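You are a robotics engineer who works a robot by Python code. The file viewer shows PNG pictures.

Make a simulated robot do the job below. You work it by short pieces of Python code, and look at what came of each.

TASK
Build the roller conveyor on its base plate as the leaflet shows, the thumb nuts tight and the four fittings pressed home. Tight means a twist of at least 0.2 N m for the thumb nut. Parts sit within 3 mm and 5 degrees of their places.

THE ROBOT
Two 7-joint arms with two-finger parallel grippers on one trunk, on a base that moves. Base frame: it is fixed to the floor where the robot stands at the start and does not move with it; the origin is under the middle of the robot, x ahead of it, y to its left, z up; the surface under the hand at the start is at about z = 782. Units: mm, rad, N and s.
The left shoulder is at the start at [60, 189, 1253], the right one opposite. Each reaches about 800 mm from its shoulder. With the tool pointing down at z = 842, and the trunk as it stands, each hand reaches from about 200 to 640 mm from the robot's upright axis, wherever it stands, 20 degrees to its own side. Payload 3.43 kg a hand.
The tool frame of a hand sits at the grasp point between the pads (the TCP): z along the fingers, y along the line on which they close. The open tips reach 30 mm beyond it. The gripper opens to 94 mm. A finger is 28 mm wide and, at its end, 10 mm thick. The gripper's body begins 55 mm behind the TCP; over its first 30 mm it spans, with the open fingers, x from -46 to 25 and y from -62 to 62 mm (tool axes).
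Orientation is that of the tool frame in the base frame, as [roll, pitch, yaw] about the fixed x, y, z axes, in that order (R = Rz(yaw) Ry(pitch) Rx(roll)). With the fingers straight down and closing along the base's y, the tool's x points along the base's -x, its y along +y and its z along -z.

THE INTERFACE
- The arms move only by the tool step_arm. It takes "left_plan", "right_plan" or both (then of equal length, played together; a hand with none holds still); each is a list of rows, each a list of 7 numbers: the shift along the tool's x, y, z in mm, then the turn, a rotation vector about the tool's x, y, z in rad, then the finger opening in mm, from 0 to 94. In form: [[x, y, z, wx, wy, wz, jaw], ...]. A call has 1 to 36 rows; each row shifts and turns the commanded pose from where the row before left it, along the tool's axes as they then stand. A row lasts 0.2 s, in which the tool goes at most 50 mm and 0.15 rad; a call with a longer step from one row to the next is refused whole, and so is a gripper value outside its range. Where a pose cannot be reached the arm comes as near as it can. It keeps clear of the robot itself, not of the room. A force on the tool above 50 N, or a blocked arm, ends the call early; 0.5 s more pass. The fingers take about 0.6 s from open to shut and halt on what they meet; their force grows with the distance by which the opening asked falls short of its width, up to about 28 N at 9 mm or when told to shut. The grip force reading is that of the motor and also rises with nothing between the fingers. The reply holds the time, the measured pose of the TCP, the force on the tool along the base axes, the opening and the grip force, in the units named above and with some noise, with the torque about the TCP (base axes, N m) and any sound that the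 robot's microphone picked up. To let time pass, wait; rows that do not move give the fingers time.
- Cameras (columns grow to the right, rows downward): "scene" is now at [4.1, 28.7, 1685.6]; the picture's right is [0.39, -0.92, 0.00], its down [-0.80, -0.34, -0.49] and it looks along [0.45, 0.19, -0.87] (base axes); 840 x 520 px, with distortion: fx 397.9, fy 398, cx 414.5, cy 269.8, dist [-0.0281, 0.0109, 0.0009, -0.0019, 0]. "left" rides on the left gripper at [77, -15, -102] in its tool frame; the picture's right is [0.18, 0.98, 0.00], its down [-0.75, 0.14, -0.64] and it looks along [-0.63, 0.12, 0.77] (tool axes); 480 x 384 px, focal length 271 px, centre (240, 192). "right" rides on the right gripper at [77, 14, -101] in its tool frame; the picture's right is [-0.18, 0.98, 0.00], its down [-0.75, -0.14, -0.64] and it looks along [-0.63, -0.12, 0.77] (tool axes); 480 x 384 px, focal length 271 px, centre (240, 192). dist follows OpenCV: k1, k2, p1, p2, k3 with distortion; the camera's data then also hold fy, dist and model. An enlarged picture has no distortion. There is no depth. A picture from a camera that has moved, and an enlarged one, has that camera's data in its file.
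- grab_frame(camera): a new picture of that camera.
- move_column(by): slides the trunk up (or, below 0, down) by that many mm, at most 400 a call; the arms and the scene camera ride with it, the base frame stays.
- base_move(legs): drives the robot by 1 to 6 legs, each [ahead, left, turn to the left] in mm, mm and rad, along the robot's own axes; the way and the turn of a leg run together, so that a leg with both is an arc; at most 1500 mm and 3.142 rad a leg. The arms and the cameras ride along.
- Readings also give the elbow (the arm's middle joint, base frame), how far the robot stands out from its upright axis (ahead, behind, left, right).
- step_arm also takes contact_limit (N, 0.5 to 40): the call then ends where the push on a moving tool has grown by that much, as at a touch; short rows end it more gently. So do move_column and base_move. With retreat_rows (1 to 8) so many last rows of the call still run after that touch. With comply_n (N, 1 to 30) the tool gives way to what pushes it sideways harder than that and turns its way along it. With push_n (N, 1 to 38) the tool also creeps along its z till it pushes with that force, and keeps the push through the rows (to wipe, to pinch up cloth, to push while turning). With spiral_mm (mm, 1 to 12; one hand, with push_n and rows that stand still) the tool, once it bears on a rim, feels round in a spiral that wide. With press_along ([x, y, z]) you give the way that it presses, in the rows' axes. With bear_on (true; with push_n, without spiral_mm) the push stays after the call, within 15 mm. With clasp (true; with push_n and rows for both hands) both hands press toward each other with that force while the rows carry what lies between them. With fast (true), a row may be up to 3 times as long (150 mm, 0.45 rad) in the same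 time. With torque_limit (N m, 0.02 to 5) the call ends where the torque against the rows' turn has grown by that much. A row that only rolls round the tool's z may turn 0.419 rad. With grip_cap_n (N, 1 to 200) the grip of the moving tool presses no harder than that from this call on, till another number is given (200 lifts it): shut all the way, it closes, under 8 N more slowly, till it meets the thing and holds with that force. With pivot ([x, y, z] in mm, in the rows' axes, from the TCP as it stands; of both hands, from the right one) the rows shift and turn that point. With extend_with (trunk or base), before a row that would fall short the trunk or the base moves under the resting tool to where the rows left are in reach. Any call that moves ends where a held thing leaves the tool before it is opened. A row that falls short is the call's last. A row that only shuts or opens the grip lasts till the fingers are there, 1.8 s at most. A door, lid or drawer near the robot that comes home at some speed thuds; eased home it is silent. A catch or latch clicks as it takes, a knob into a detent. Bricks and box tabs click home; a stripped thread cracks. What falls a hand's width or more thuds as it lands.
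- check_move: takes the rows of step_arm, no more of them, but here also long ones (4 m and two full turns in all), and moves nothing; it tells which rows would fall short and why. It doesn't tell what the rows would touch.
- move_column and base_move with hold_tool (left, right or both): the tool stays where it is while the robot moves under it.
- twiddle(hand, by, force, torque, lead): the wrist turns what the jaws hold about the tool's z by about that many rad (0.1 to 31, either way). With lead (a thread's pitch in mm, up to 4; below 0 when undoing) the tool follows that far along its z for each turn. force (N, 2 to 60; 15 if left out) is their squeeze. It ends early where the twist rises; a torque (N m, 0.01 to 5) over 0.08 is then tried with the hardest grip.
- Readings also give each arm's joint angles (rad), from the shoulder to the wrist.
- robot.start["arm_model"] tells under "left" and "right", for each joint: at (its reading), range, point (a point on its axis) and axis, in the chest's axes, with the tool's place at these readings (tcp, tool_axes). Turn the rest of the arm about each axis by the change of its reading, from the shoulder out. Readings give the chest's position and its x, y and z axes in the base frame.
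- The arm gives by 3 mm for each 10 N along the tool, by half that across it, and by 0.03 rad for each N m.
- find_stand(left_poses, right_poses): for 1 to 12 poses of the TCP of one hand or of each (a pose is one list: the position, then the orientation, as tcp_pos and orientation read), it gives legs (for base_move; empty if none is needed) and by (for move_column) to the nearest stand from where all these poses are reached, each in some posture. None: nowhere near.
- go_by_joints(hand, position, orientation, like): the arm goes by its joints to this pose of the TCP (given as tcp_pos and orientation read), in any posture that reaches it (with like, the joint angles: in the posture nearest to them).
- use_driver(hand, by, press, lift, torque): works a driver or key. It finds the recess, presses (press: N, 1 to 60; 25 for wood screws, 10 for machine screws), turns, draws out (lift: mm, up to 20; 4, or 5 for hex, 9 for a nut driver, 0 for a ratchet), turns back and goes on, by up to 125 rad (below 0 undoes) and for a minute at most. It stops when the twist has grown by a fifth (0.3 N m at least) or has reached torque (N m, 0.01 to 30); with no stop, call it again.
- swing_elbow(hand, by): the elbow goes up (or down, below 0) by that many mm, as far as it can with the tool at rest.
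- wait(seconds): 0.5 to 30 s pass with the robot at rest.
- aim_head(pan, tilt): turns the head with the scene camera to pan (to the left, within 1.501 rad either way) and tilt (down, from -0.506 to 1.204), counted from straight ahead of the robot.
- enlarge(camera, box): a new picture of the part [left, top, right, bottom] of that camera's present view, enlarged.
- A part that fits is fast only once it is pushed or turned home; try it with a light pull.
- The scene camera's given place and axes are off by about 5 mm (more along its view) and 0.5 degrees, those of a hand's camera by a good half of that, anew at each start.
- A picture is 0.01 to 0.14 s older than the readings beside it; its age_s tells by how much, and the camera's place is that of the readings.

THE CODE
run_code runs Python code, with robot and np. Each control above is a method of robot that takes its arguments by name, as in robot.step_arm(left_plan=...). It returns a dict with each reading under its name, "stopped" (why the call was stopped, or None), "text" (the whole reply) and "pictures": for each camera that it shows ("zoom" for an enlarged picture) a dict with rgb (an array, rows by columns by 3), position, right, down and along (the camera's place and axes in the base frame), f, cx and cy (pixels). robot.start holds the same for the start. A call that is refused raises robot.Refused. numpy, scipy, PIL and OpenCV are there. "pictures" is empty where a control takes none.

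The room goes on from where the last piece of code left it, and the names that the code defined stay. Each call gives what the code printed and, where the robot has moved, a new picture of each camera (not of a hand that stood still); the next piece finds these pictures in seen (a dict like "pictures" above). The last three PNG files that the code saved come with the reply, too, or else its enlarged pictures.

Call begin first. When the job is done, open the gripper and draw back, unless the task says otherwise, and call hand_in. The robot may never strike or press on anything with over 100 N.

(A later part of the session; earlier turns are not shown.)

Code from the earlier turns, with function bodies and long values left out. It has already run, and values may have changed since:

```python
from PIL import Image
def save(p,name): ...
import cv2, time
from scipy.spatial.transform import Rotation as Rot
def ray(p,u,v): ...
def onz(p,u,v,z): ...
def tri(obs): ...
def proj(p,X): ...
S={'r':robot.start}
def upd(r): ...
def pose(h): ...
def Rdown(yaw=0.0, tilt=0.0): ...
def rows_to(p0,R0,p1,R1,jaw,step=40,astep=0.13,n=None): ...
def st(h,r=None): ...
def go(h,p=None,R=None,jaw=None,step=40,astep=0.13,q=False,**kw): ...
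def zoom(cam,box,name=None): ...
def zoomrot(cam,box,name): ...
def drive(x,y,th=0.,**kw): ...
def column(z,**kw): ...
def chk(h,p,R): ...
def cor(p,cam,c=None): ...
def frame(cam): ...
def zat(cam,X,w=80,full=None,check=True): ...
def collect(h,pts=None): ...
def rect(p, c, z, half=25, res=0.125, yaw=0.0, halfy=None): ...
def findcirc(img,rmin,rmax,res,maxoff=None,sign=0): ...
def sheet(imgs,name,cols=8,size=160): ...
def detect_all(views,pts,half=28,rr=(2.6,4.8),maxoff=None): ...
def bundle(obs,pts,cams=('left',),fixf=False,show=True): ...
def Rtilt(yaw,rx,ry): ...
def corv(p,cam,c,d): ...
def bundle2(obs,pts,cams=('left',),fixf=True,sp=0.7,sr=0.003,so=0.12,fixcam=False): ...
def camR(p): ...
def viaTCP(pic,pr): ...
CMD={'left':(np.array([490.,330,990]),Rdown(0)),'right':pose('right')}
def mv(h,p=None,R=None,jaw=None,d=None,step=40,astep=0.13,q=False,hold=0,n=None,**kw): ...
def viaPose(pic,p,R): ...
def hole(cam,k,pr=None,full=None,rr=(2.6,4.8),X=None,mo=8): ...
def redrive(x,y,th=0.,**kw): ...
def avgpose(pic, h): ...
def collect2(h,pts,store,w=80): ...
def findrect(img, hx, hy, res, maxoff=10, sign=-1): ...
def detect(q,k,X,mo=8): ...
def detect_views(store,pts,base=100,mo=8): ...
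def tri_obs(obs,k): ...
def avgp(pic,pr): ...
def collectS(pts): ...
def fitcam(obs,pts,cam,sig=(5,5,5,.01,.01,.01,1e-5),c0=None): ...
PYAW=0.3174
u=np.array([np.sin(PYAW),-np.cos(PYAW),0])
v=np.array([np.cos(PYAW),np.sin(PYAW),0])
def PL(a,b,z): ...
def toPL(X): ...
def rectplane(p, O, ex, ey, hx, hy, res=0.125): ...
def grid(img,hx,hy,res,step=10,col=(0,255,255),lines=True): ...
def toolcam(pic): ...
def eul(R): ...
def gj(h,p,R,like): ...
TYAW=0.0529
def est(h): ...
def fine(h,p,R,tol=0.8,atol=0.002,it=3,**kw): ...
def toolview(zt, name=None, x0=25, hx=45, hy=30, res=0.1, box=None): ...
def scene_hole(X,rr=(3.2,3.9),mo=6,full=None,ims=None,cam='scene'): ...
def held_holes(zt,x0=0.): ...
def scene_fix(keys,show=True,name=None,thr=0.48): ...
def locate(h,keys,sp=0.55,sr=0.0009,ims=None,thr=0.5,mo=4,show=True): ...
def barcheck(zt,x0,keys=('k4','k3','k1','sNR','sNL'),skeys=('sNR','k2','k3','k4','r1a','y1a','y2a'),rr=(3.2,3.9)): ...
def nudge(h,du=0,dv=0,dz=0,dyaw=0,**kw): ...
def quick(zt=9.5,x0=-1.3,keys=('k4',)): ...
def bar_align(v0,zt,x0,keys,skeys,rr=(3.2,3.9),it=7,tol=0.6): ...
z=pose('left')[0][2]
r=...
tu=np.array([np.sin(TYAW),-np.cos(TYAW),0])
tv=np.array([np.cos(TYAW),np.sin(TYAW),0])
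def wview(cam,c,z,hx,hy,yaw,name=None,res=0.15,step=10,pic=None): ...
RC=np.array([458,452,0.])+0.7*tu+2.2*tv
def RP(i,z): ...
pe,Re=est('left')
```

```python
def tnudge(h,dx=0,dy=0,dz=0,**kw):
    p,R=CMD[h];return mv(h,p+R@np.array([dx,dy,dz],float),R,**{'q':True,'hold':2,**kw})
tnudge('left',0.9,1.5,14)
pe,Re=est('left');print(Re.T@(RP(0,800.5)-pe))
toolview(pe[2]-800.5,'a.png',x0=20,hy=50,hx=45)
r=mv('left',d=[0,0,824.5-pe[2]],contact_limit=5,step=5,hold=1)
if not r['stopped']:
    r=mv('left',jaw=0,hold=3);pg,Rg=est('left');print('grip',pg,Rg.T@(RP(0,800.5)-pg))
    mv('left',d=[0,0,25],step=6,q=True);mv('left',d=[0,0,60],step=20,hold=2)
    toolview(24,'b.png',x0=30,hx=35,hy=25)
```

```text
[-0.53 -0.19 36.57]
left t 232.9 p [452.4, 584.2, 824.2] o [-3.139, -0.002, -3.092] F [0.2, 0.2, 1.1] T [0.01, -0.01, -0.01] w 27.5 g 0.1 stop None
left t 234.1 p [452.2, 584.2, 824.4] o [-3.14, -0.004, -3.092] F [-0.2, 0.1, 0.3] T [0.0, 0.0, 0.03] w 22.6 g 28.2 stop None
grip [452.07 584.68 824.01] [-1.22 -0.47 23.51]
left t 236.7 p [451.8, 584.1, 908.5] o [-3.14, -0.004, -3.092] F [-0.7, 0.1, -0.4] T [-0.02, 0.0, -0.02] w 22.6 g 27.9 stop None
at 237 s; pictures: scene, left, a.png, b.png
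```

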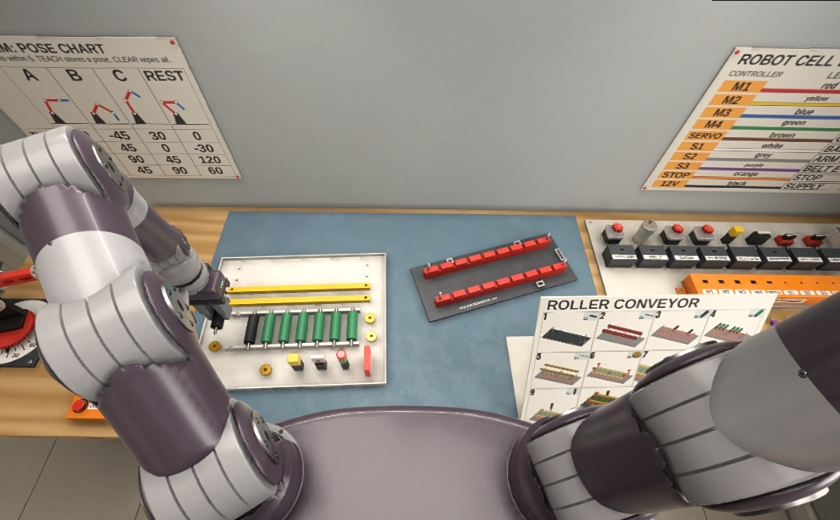

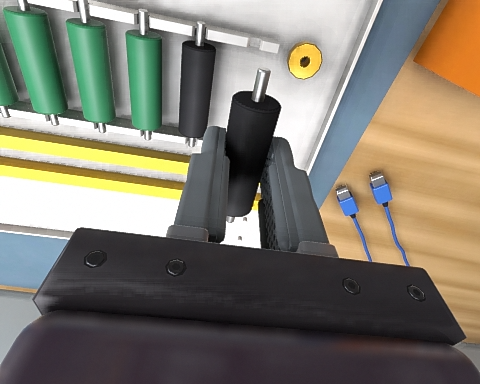

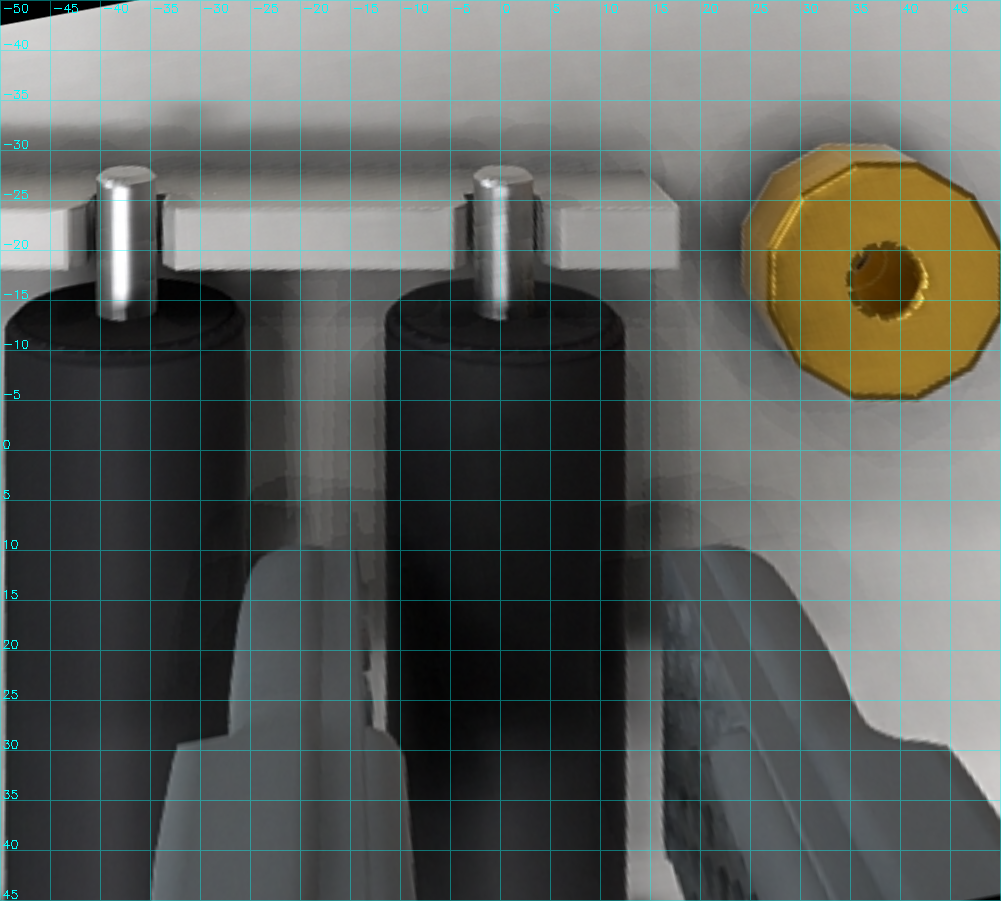

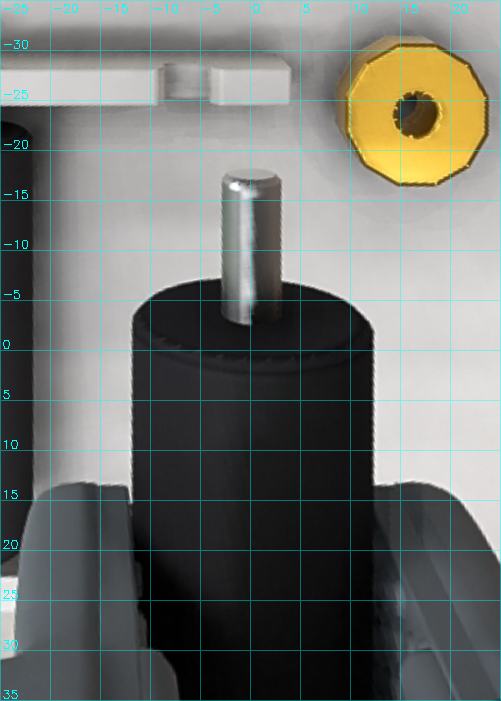

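```python
mv('left',[590,400,920],Rdown(PYAW),q=True)
redrive(68,-130)
mv('left',PL(-19,0,900),Rdown(PYAW),q=True)
mv('left',PL(-19,0,862),step=15,hold=2)
pe,Re=est('left');print(toPL(pe),Rot.from_matrix(Re@Rdown(PYAW).T).as_rotvec()*1000)
pic=wview('left',PL(-19,-40,0),819,25,70,PYAW,'a.png',res=0.125,step=5)
```

```text
base [68.8, -128.3, 0.008] None chest [69.8, -130.2, 1195.9] t 241.0
left t 244.0 p [613.4, -2.6, 862.5] o [-3.141, 0.001, -2.827] F [0.6, -0.6, -0.8] T [0.01, 0.01, 0.0] w 22.6 g 27.8 stop None
[-21.92  -1.02 862.96] [-1.14 -0.75 -2.77]
at 244 s; pictures: scene, right, left, a.png
```

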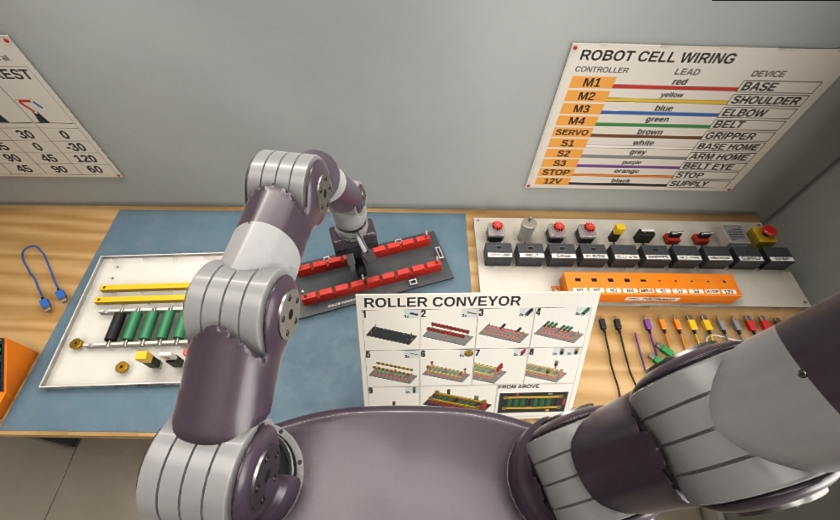

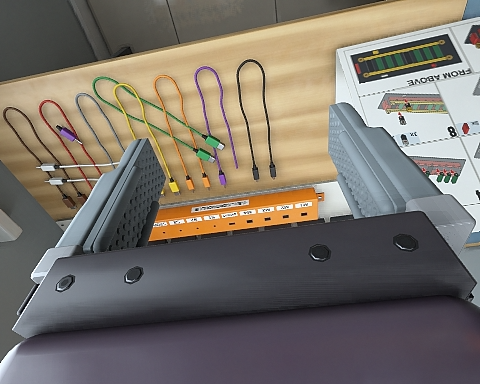

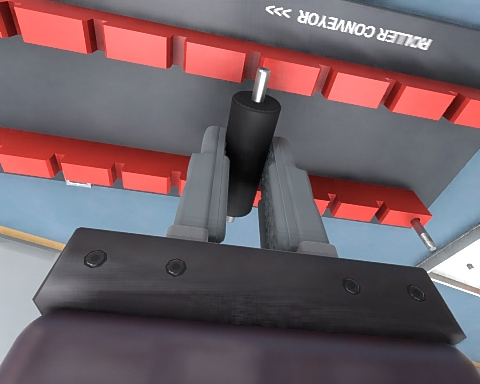

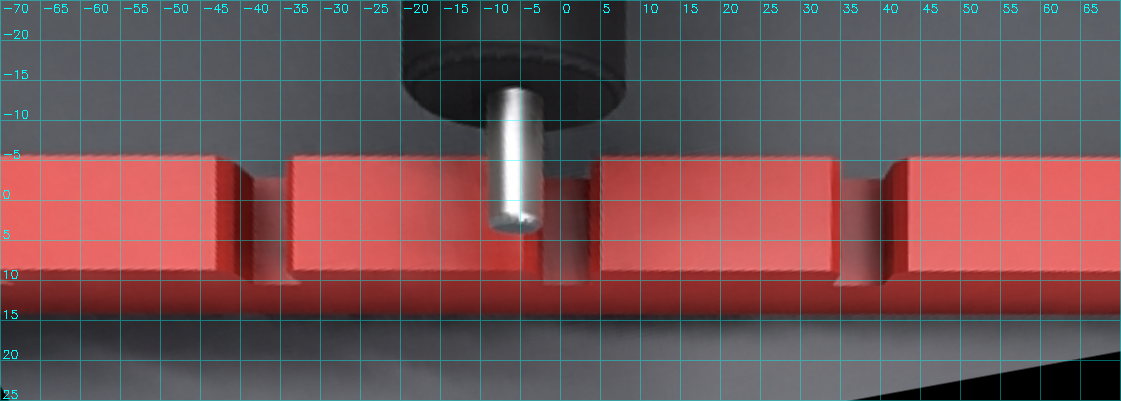

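```python
ZR=820.
def rail_fix(u0,name=None):
    pic=wview('left',PL(u0,-40,0),ZR,18,55,PYAW)
    res=0.125;im,_=rect(cor(pic,'left'),PL(u0,-40,0),ZR,18,res=res,yaw=PYAW,halfy=55)
    f=im.astype(np.float32);red=np.minimum(f[...,0],1.8*(f[...,0]-f[...,1]));red=cv2.GaussianBlur(red,(0,0),1.2)
    U=-55+res*np.arange(im.shape[1]);V=-40+18-res*np.arange(im.shape[0])
    teeth=(np.abs(U)>17)&(np.abs(U)<31)&(np.abs(U+u0)<150)
    pv=np.gradient(red[:,teeth].mean(1));m=np.abs(V+35)<2.5;dv=V[m][pv[m].argmax()]+35
    pu=np.gradient(red[(V<-37+dv)&(V>-47+dv)].mean(0));pu=pu/(np.abs(pu)+3)
    ed=[]
    for k in(-38,0,38):
        if abs(u0+k)<140: ed+=[(k-4.75,-1),(k+4.75,1)]
    ed=[e for e in ed if abs(e[0]+4.75)>0.1]
    ds=np.arange(-2,2.01,0.05);sc=[sum(s*np.interp(e+d,U,pu) for e,s in ed) for d in ds];du=ds[int(np.argmax(sc))]
    if name:
        for e,s in ed: cv2.line(im,(int((e+du+55)/res),0),(int((e+du+55)/res),im.shape[0]),(0,255,0),1)
        cv2.line(im,(0,int((-22+35-dv)/res)),(im.shape[1],int((-22+35-dv)/res)),(0,255,0),1);Image.fromarray(im).save(name)
    return du,dv,max(sc)/len(ed)
def roller_align(u0,x0=0.,name='a.png',tol=(0.7,0.5)):
    for i in range(6):
        pe,Re=est('left');du,dv,s=rail_fix(u0,name)
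        Xr=toPL(pe+Re@np.array([x0,0.1,24]));eu=Xr[0]-u0-du;ev=Xr[1]-dv
        da=Rot.from_matrix(Re@Rdown(PYAW).T).as_rotvec()
        print(i,'err',round(eu,2),round(ev,2),'z',Xr[2].round(1),'pic',round(du,2),round(dv,2),round(s,2),'ang',da*1000)
        if abs(eu)<tol[0]+.05*i and abs(ev)<tol[1]+.05*i and np.abs(da).max()<0.012: return pe
        p,R=CMD['left'];R2=Rot.from_rotvec(-da).as_matrix()@R if np.abs(da).max()>0.006 else R
        mv('left',p-eu*u*0.9-ev*v*0.9,R2,q=True,hold=2)
    return None
pe=roller_align(-19,-0.2)
mv('left',d=[0,0,-10],step=5,q=True,hold=1)
pe=roller_align(-19,-0.2)
```

```text
0 err -3.24 -0.93 z 839.0 pic 0.25 0.12 0.72 ang [-1.14 -0.75 -2.77]
1 err 0.02 -0.34 z 840.5 pic 1.35 0.12 0.48 ang [-2.27  1.41 -1.91]
0 err 0.76 0.38 z 829.1 pic 0.9 0.62 0.81 ang [-0.47  0.75 -2.71]
1 err -0.68 0.47 z 829.0 pic 0.4 -0.25 0.82 ang [-0.59  0.89 -3.27]
at 247 s; pictures: scene, left, a.png
```

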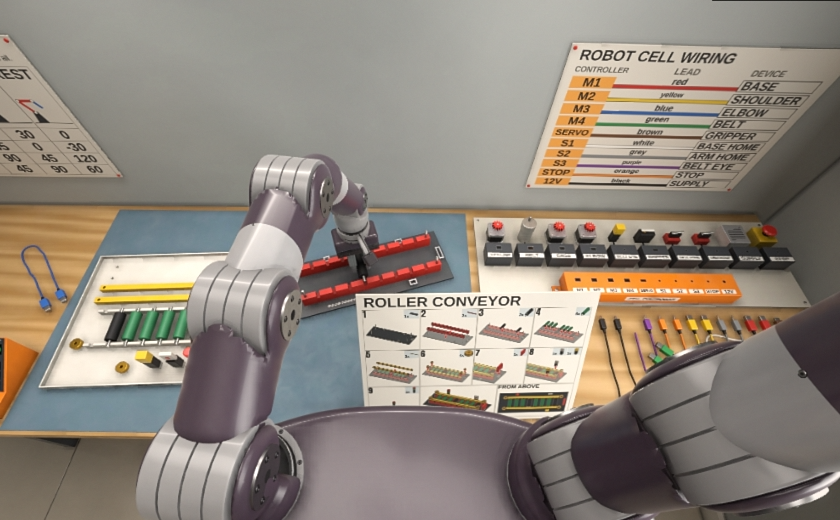

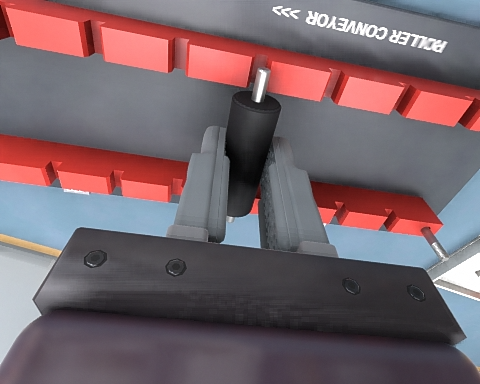

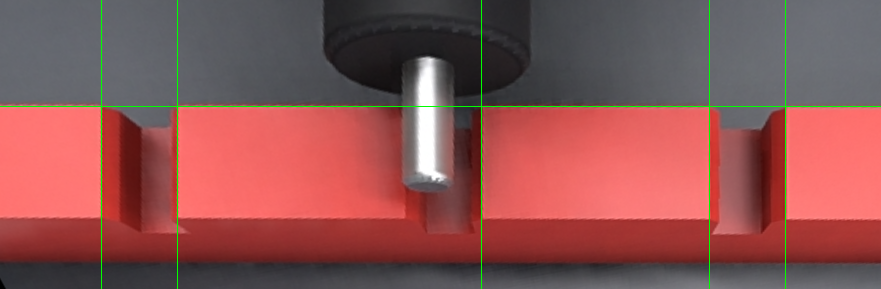

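```python
r=mv('left',d=[0,0,-20],step=2,contact_limit=4,hold=1)
pe,Re=est('left');print(toPL(pe+Re@np.array([0,0,24])))
toolview(24,'b.png',x0=30,hx=35,hy=25);save(zat('scene',PL(-19,0,815),w=140),'c.png')
```

```text
left t 248.5 p [616.0, -6.6, 843.9] o [-3.142, 0.0, -2.827] F [-0.1, 0.0, -1.1] T [-0.01, 0.0, -0.02] w 22.6 g 27.8 stop stopped in row 7 (left hand): the force on the tool changed by as much as was asked; the commanded pose now lies on the row's line, as far along as the tool got
  >> stopped in row 7 (left hand): the force on the tool changed by as much as was asked; the commanded pose now lies on the row's line, as far along as the tool got
[-18.27   0.22 819.96]
at 248 s; pictures: scene, left, b.png, c.png
```

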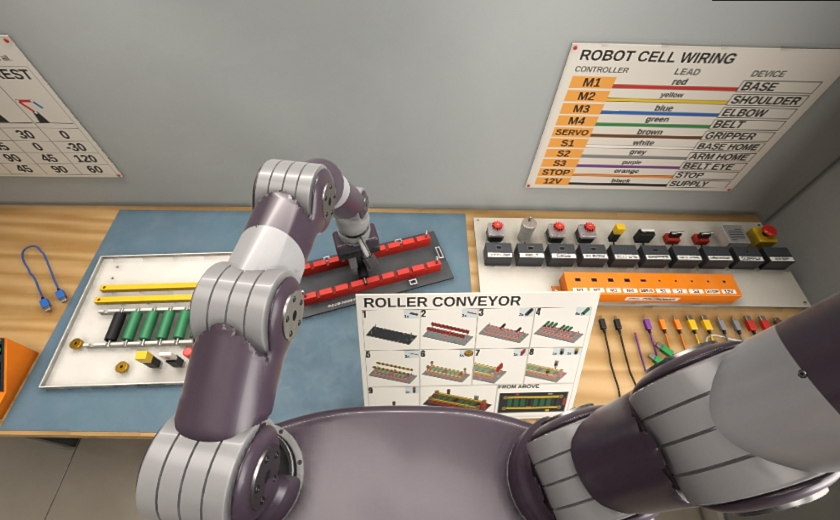

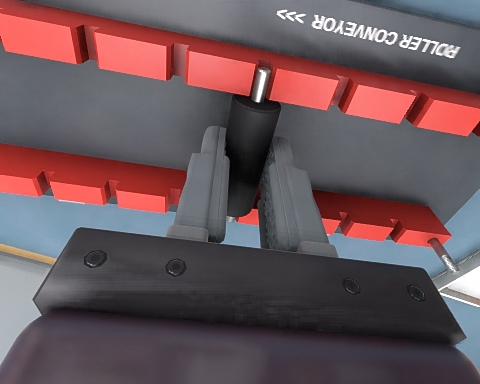

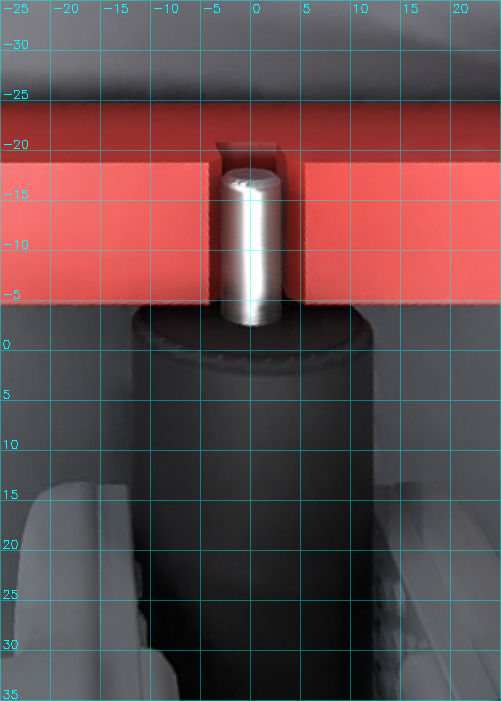

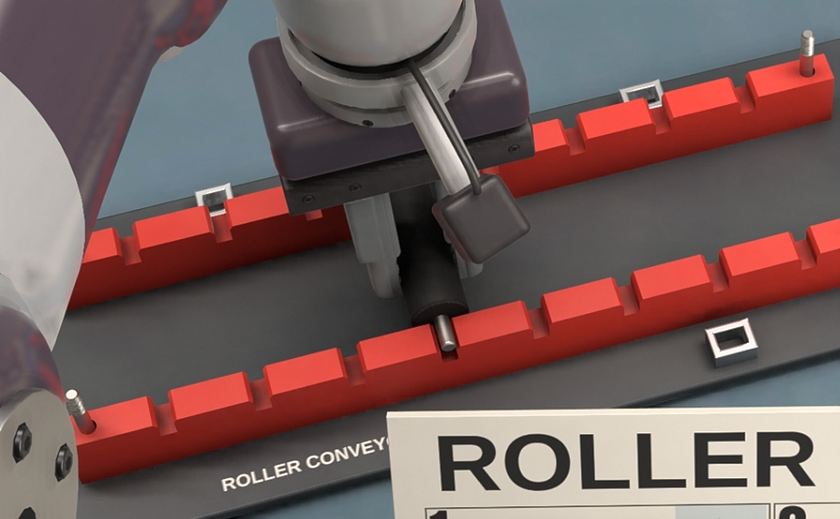

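```python
tnudge('left',0,0.5,0)
r=mv('left',d=[0,0,-10],step=1,contact_limit=8,hold=1)
pe,Re=est('left');print(toPL(pe+Re@np.array([0,0,24])))
toolview(24,'b.png',x0=30,hx=35,hy=25);save(zat('scene',PL(-19,0,815),w=140),'c.png')
```

```text
left t 251.7 p [616.2, -3.9, 839.0] o [-3.14, -0.006, -2.826] F [1.1, -0.5, -0.8] T [-0.03, 0.0, 0.03] w 22.6 g 27.9 stop stopped in row 11 (left hand): the force on the tool changed by as much as was asked; the commanded pose now lies on the row's line, as far along as the tool got
  >> stopped in row 11 (left hand): the force on the tool changed by as much as was asked; the commanded pose now lies on the row's line, as far along as the tool got
[-19.29   1.3  815.32]
at 252 s; pictures: scene, left, b.png, c.png
```

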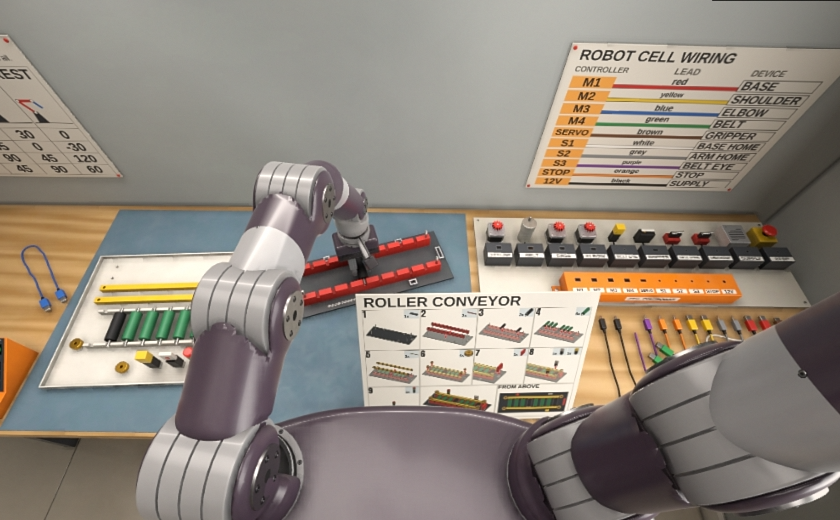

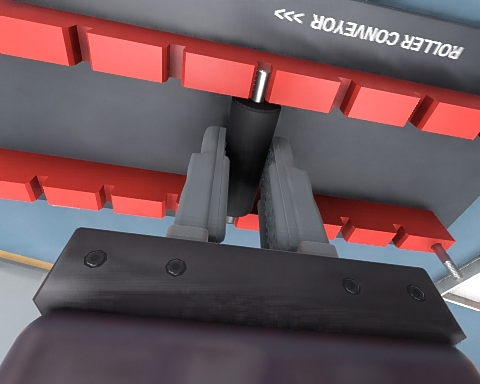

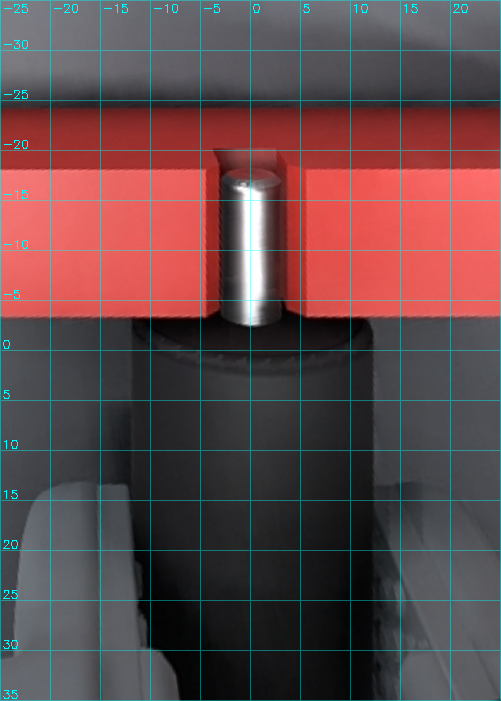

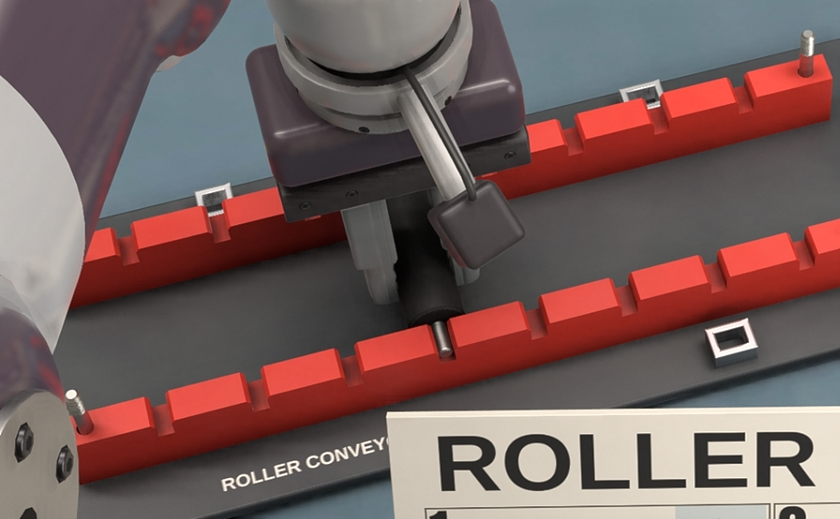

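```python
r=mv('left',d=[0,0,-1.5],n=2,hold=2)
r=mv('left',jaw=27,hold=2)
mv('left',d=[0,0,22],step=8,q=True,hold=1)
toolview(pose('left')[0][2]-814,'b.png',x0=20,hx=40,hy=25)
mv('left',[600,60,920],q=True,hold=1)
def roller_meas(name=None):
    # side edges of the roller under the hand, and the root of its near axle, in tool axes
    pe,Re=est('left');zt=pe[2]-800.3
    im=toolview(zt,None,x0=32,hx=22,hy=20);f=cv2.GaussianBlur(im.astype(np.float32)[...,0],(0,0),1.5)
    Y=-20+0.1*np.arange(im.shape[1]);X=54-0.1*np.arange(im.shape[0])
    py=np.gradient(np.log(f[(X>22)&(X<30)].mean(0)+10))
    ds=np.arange(-4,4,0.05);sc=[-np.interp(d-12.05,Y,py)+np.interp(d+12.15,Y,py) for d in ds];y=ds[int(np.argmax(sc))]
    # end face rim against the floor
    cols=(np.abs(Y-y)>4.5)&(np.abs(Y-y)<7);px=np.gradient(np.log(f[:,cols].mean(1)+10));m=(X>32)&(X<40);xr=X[m][px[m].argmin()]
    x=xr-0.866*12*(79.67-xr)/(zt+101.9)-33.7
    if name:
        for e in(y-12.05,y+12.15): cv2.line(im,(int((e+20)*10),0),(int((e+20)*10),im.shape[0]),(255,0,255),1)
        cv2.line(im,(0,int((54-xr)*10)),(im.shape[1],int((54-xr)*10)),(255,0,255),1);Image.fromarray(im).save(name)
    return x,y,pe,Re
def pick_roller(i):
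    mv('left',RP(i,900),Rdown(TYAW),jaw=27.5,q=True)
    pe,Re=est('left');CMD['left']=(pe,Re)
    mv('left',RP(i,846),Rdown(TYAW),q=True,hold=2,step=20)
    for k in range(6):
        x,y,pe,Re=roller_meas('a.png');nom=Re.T@(RP(i,800.3)-pe);print('pick',k,round(x,2),round(y,2),nom)
        if np.hypot(x-nom[0],y-nom[1])>2.5: print('mismatch');return False
        if abs(y)<0.6+.08*k and abs(x)<1.2: break
        tnudge('left',x*0.9,y*0.9,0)
    r=mv('left',d=[0,0,824.3-pe[2]],contact_limit=6,step=5,hold=1,q=True)
    if r['stopped']: return False
    r=mv('left',jaw=0,hold=3);
    if abs(r['left_gripper_width']-22.6)>1: return False
    mv('left',d=[0,0,25],step=6,q=True);mv('left',d=[0,0,60],step=20,hold=2,q=True)
    return True
redrive(68,190)
ok=pick_roller(1);print(ok)
toolview(24,'c.png',x0=30,hx=35,hy=25);
```

```text
left t 252.6 p [616.5, -4.2, 838.9] o [-3.14, -0.006, -2.826] F [-0.9, -0.2, 5.1] T [0.0, 0.07, 0.01] w 22.6 g 27.3 stop None
left t 254.0 p [616.3, -3.8, 839.2] o [3.141, -0.006, -2.826] F [0.2, -0.1, -0.7] T [-0.02, 0.0, -0.02] w 26.8 g 0.1 stop None
base [71.7, 192.9, -0.007] None chest [72.3, 191.2, 1195.4] t 258.6
pick 0 0.86 -0.65 [-2.08 -2.38 47.  ]
mismatch
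False
at 261 s; pictures: scene, right, left, b.png, a.png, c.png
```

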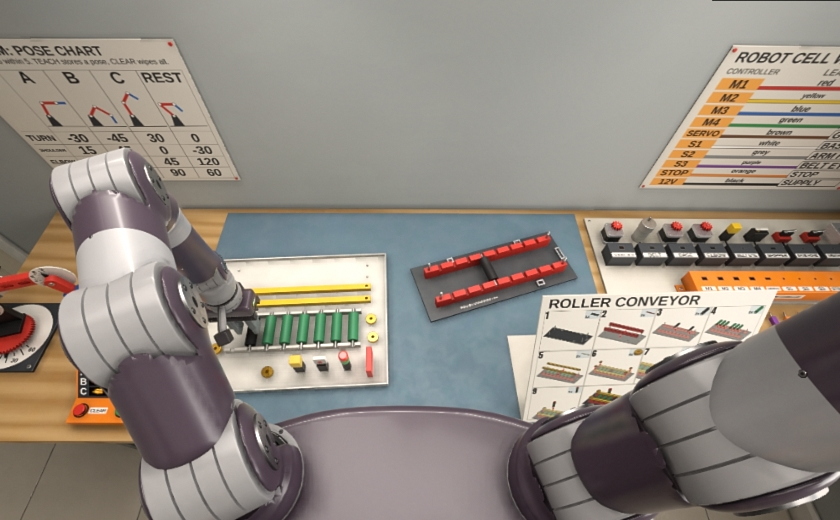

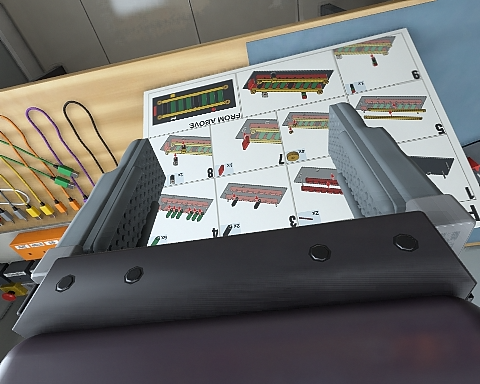

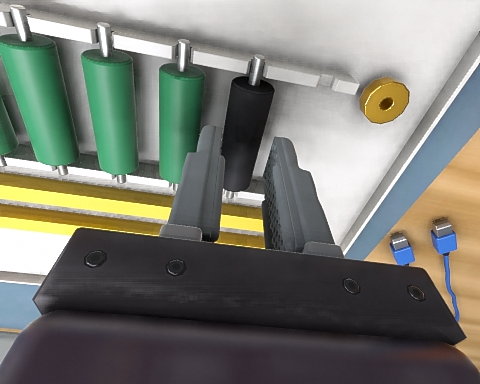

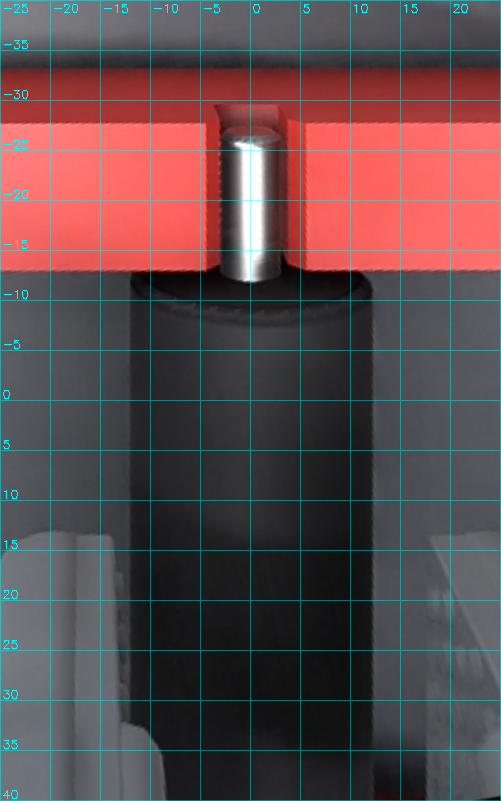

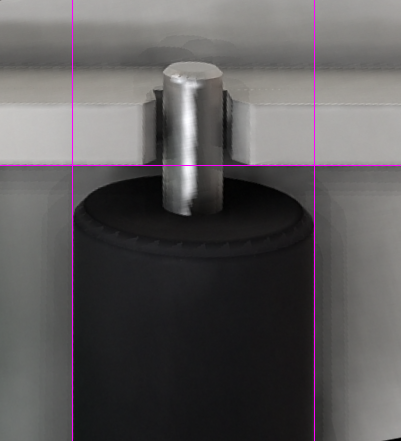

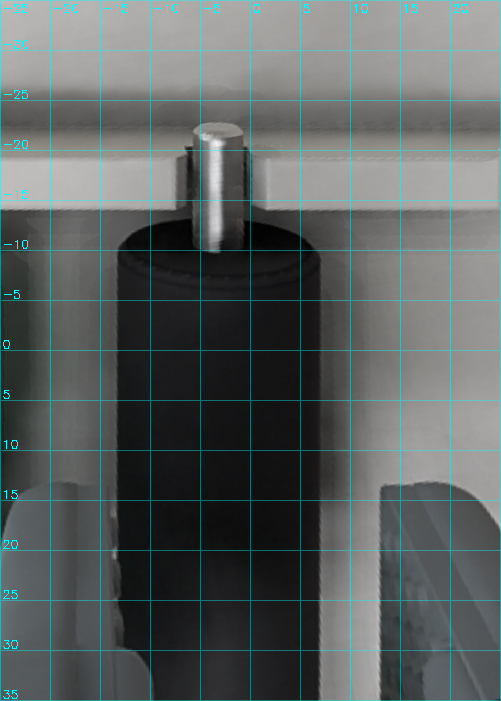

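```python
pe,Re=locate('left',['n1'])
print(Re.T@(RP(1,800.3)-pe))
def roller_meas(name=None,zt=None):
    pe,Re=est('left');zt=zt or pe[2]-800.3
    im=toolview(zt,None,x0=32,hx=22,hy=20);f=cv2.GaussianBlur(im.astype(np.float32)[...,0],(0,0),1.5)
    Y=-20+0.1*np.arange(im.shape[1]);X=54-0.1*np.arange(im.shape[0])
    py=np.gradient(np.log(f[(X>22)&(X<30)].mean(0)+10))
    ds=np.arange(-4,4,0.05);sc=[-np.interp(d-12.05,Y,py)+np.interp(d+12.15,Y,py) for d in ds];y=ds[int(np.argmax(sc))]
    cols=np.abs(Y-y)<1.8;px=np.gradient(np.log(f[:,cols].mean(1)+10));m=(X>28.5)&(X<36);xr=X[m][px[m].argmin()]
    x=xr+3*(79.67-xr)/(zt+101.9)-33.75
    if name:
        for e in(y-12.05,y+12.15): cv2.line(im,(int((e+20)*10),0),(int((e+20)*10),im.shape[0]),(255,0,255),1)
        cv2.line(im,(0,int((54-xr)*10)),(im.shape[1],int((54-xr)*10)),(255,0,255),1);Image.fromarray(im).save(name)
    return x,y,pe,Re
def pick_roller(i,hover=True):
    if hover:
        mv('left',RP(i,900),Rdown(TYAW),jaw=27.5,q=True)
        pe,Re=est('left');CMD['left']=(pe,Re)
        mv('left',RP(i,846),Rdown(TYAW),q=True,hold=2,step=20)
    for k in range(6):
        x,y,pe,Re=roller_meas('a.png');nom=Re.T@(RP(i,800.3)-pe);print('pick',k,round(x,2),round(y,2),nom)
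        if np.hypot(x-nom[0],y-nom[1])>3.5: print('mismatch');return False
        if abs(y)<0.7+.08*k and abs(x)<1.3: break
        tnudge('left',x*0.9,y*0.9,0)
    r=mv('left',d=[0,0,824.3-pe[2]],contact_limit=6,step=5,hold=1,q=True)
    if r['stopped']: return False
    r=mv('left',jaw=0,hold=3);
    if abs(r['left_gripper_width']-22.6)>1: return False
    mv('left',d=[0,0,25],step=6,q=True);mv('left',d=[0,0,60],step=20,hold=2,q=True)
    return True
ok=pick_roller(1,False);print(ok)
if ok: print(roller_meas('b.png',24)[:2])
```

```text
locate ['n1'] [ 0.75 -0.9  -0.29] [-0.15 -0.11 -0.05]
[-1.37 -1.43 46.71]
pick 0 -0.3 -0.65 [-2.08 -2.38 47.  ]
left t 264.6 p [454.2, 546.8, 824.0] o [3.137, -0.002, -3.085] F [0.5, 1.8, 2.6] T [0.05, 0.03, 0.0] w 22.6 g 27.9 stop None
True
(np.float64(-0.6140984908657643), np.float64(0.14999999999998526))
at 267 s; pictures: scene, left, a.png, b.png
```

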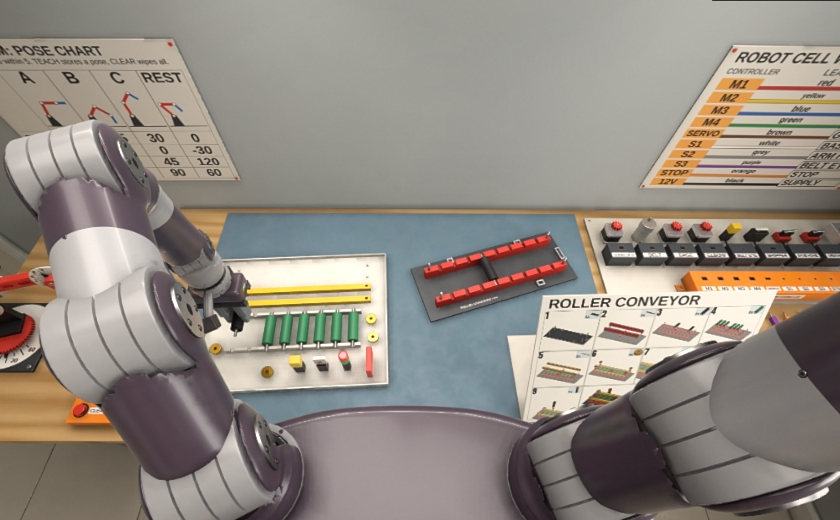

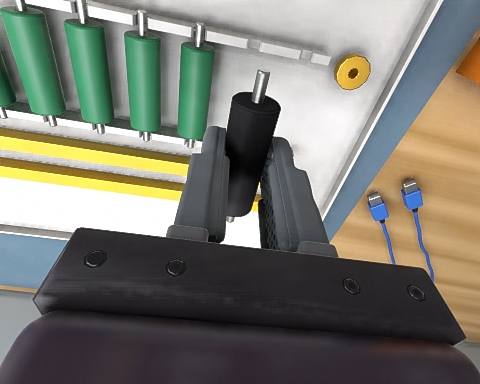

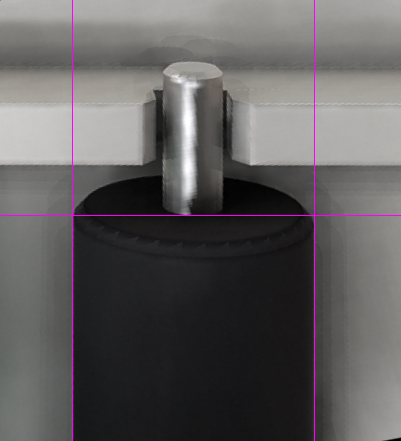

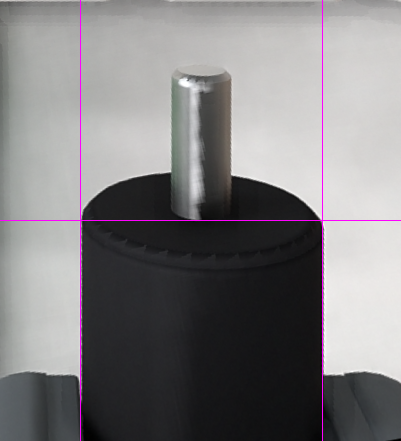

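```python
def place_roller(u0,x0,by):
    mv('left',[600,400,920],Rdown(PYAW),q=True)
    redrive(68,by)
    mv('left',PL(u0,0,900),Rdown(PYAW),q=True)
    pe,Re=est('left');CMD['left']=(pe,Re)
    mv('left',PL(u0,0,860),Rdown(PYAW),step=15,hold=2,q=True)
    pe=roller_align(u0,x0,tol=(0.6,0.55))
    if pe is None: return False
    for k in range(3):
        r=mv('left',d=[0,0,836-pe[2]],step=2.5,contact_limit=7,hold=1,q=True)
        pe,Re=est('left');Xr=toPL(pe+Re@np.array([x0,0,24]));print('axle',Xr)
        if Xr[2]<816.8: break
        if Xr[2]>822: return False
        du,dv,s=rail_fix(u0);print('off',Xr[0]-u0-du,Xr[1]-dv);nudge('left',-(Xr[0]-u0-du)*0.8,0,0);pe,Re=est('left')
    else: return False
    if Xr[2]>815: mv('left',d=[0,0,-1],n=1,hold=2,q=True)
    r=mv('left',jaw=27,hold=2,q=True)
    mv('left',d=[0,0,22],step=7,q=True,hold=1)
    toolview(pose('left')[0][2]-814,'b.png',x0=5,hx=55,hy=45,res=0.2)
    mv('left',d=[0,0,55],q=True)
    return True
print(place_roller(133,-0.6,-260))
save(zat('scene',PL(40,0,810),w=200),'c.png')
```

```text
base [73.0, -261.9, 0.011] None chest [73.0, -257.8, 1195.8] t 272.4
0 err 0.72 1.31 z 835.2 pic -1.0 -0.62 0.82 ang [ 1.12  3.66 -1.06]
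1 err 0.08 -0.13 z 836.2 pic -1.0 0.75 0.78 ang [ 0.87  2.47 -2.03]
axle [131.64  -0.72 815.01]
True
at 282 s; pictures: scene, right, left, a.png, b.png, c.png
```

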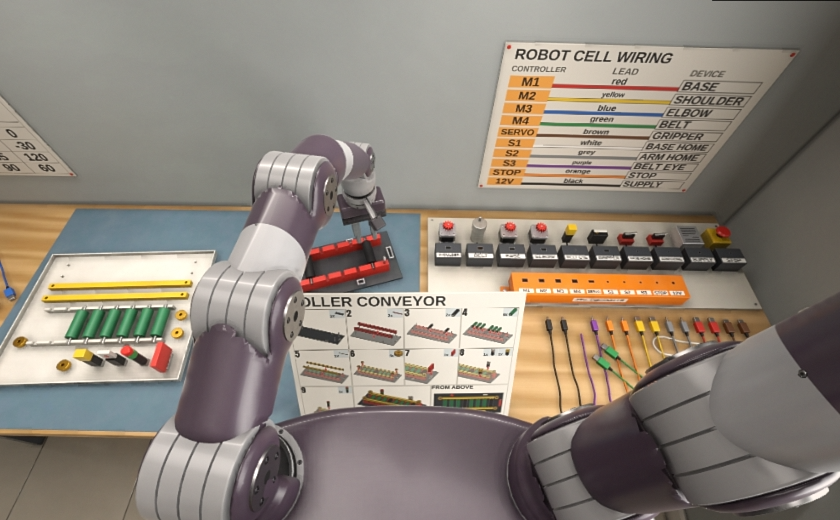

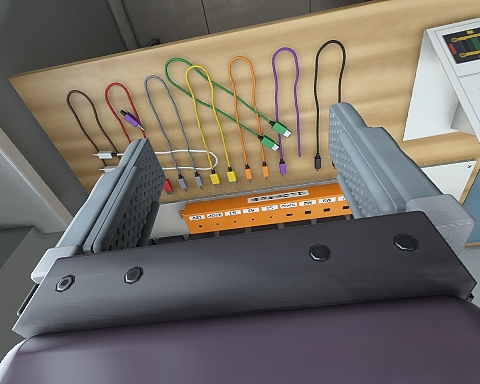

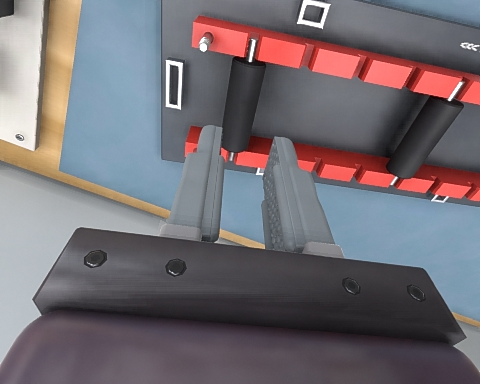

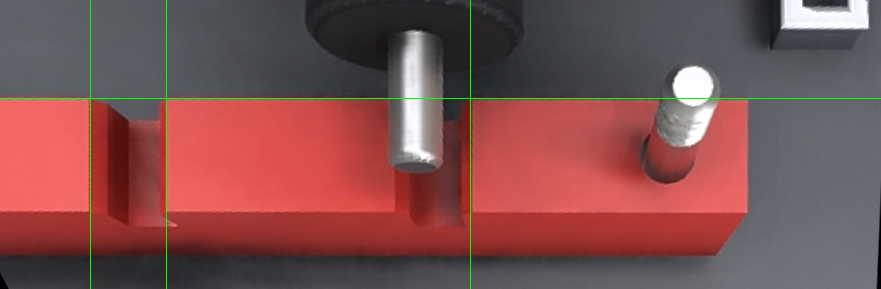

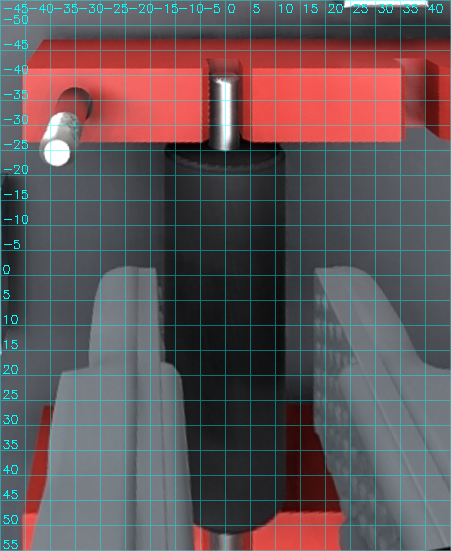

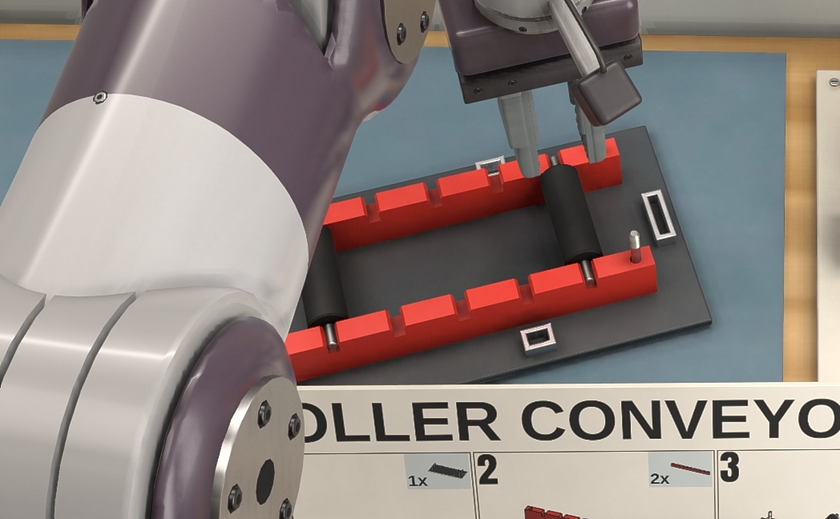

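```python
BX=65
_src=None
def place_roller(u0,x0,by):
    mv('left',[600,CMD['left'][0][1]*0+400,920],Rdown(PYAW),q=True)
    redrive(BX,by)
    mv('left',PL(u0,0,900),Rdown(PYAW),q=True)
    pe,Re=est('left');CMD['left']=(pe,Re)
    mv('left',PL(u0,0,862),Rdown(PYAW),step=15,hold=2,q=True)
    pe=roller_align(u0,x0,tol=(0.6,0.55))
    if pe is None: return False
    for k in range(3):
        r=mv('left',d=[0,0,836-pe[2]],step=2.5,contact_limit=7,hold=1,q=True)
        pe,Re=est('left');Xr=toPL(pe+Re@np.array([x0,0,24]));print('axle',Xr)
        if Xr[2]<816.8: break
        if Xr[2]>822: return False
        du,dv,s=rail_fix(u0);print('off',Xr[0]-u0-du,Xr[1]-dv);nudge('left',-(Xr[0]-u0-du)*0.8,0,0);pe,Re=est('left')
    else: return False
    if Xr[2]>815.2: mv('left',d=[0,0,-1],n=1,hold=2,q=True)
    r=mv('left',jaw=26.8,hold=2,q=True)
    mv('left',d=[0,0,22],step=7,q=True,hold=1)
    toolview(pose('left')[0][2]-814,'b.png',x0=5,hx=55,hy=55,res=0.2)
    mv('left',d=[0,0,55],q=True)
    return True
def cycle(i,u0,by):
    mv('left',[600,min(S['r']['robot x, y, heading'][1]+260,150),925],q=True)
    redrive(BX,170 if i<5 else 100)
    if not pick_roller(i): print('PICK FAILED');return False
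    x0,y0=roller_meas('c.png',24)[:2];print('in hand',x0,y0)
    if abs(x0)>2 or abs(y0)>0.8: return False
    ok=place_roller(u0,x0,by);print('placed',ok);return ok
cycle(2,95,-230)
```

```text
base [62.0, 168.6, 0.009] None chest [63.4, 169.9, 1197.0] t 287.1
pick 0 1.47 1.75 [ 0.98  0.61 46.42]
pick 1 0.97 0.25 [-0.31  0.07 47.46]
left t 293.0 p [457.5, 509.6, 822.6] o [3.14, -0.001, -3.089] F [-0.9, -0.6, 2.5] T [0.02, -0.08, -0.03] w 22.5 g 27.9 stop None
in hand -0.6140984908657643 0.34999999999998455
base [60.1, -229.6, -0.002] None chest [64.8, -231.3, 1195.7] t 299.9
0 err 2.23 1.8 z 837.3 pic -0.9 -0.25 0.83 ang [5.3  1.13 1.77]
1 err 0.69 -0.38 z 838.5 pic -0.65 0.5 0.61 ang [6.19 1.3  1.29]
2 err 0.42 -0.15 z 838.3 pic -1.15 0.62 0.59 ang [-0.46  4.32  2.54]
left t 306.8 p [650.0, -112.4, 837.4] o [3.141, -0.005, -2.822] F [-1.6, -0.6, 0.9] T [0.04, -0.03, -0.03] w 22.5 g 28.2 stop stopped in row 12 (left hand): the force on the tool changed by as much as was asked; the commanded pose now lies on the row's line, as far along as the tool got
  >> stopped in row 12 (left hand): the force on the tool changed by as much as was asked; the commanded pose now lies on the row's line, as far along as the tool got
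axle [ 94.32   0.27 813.65]
placed True
at 310 s; pictures: scene, right, left, c.png, a.png, b.png
```

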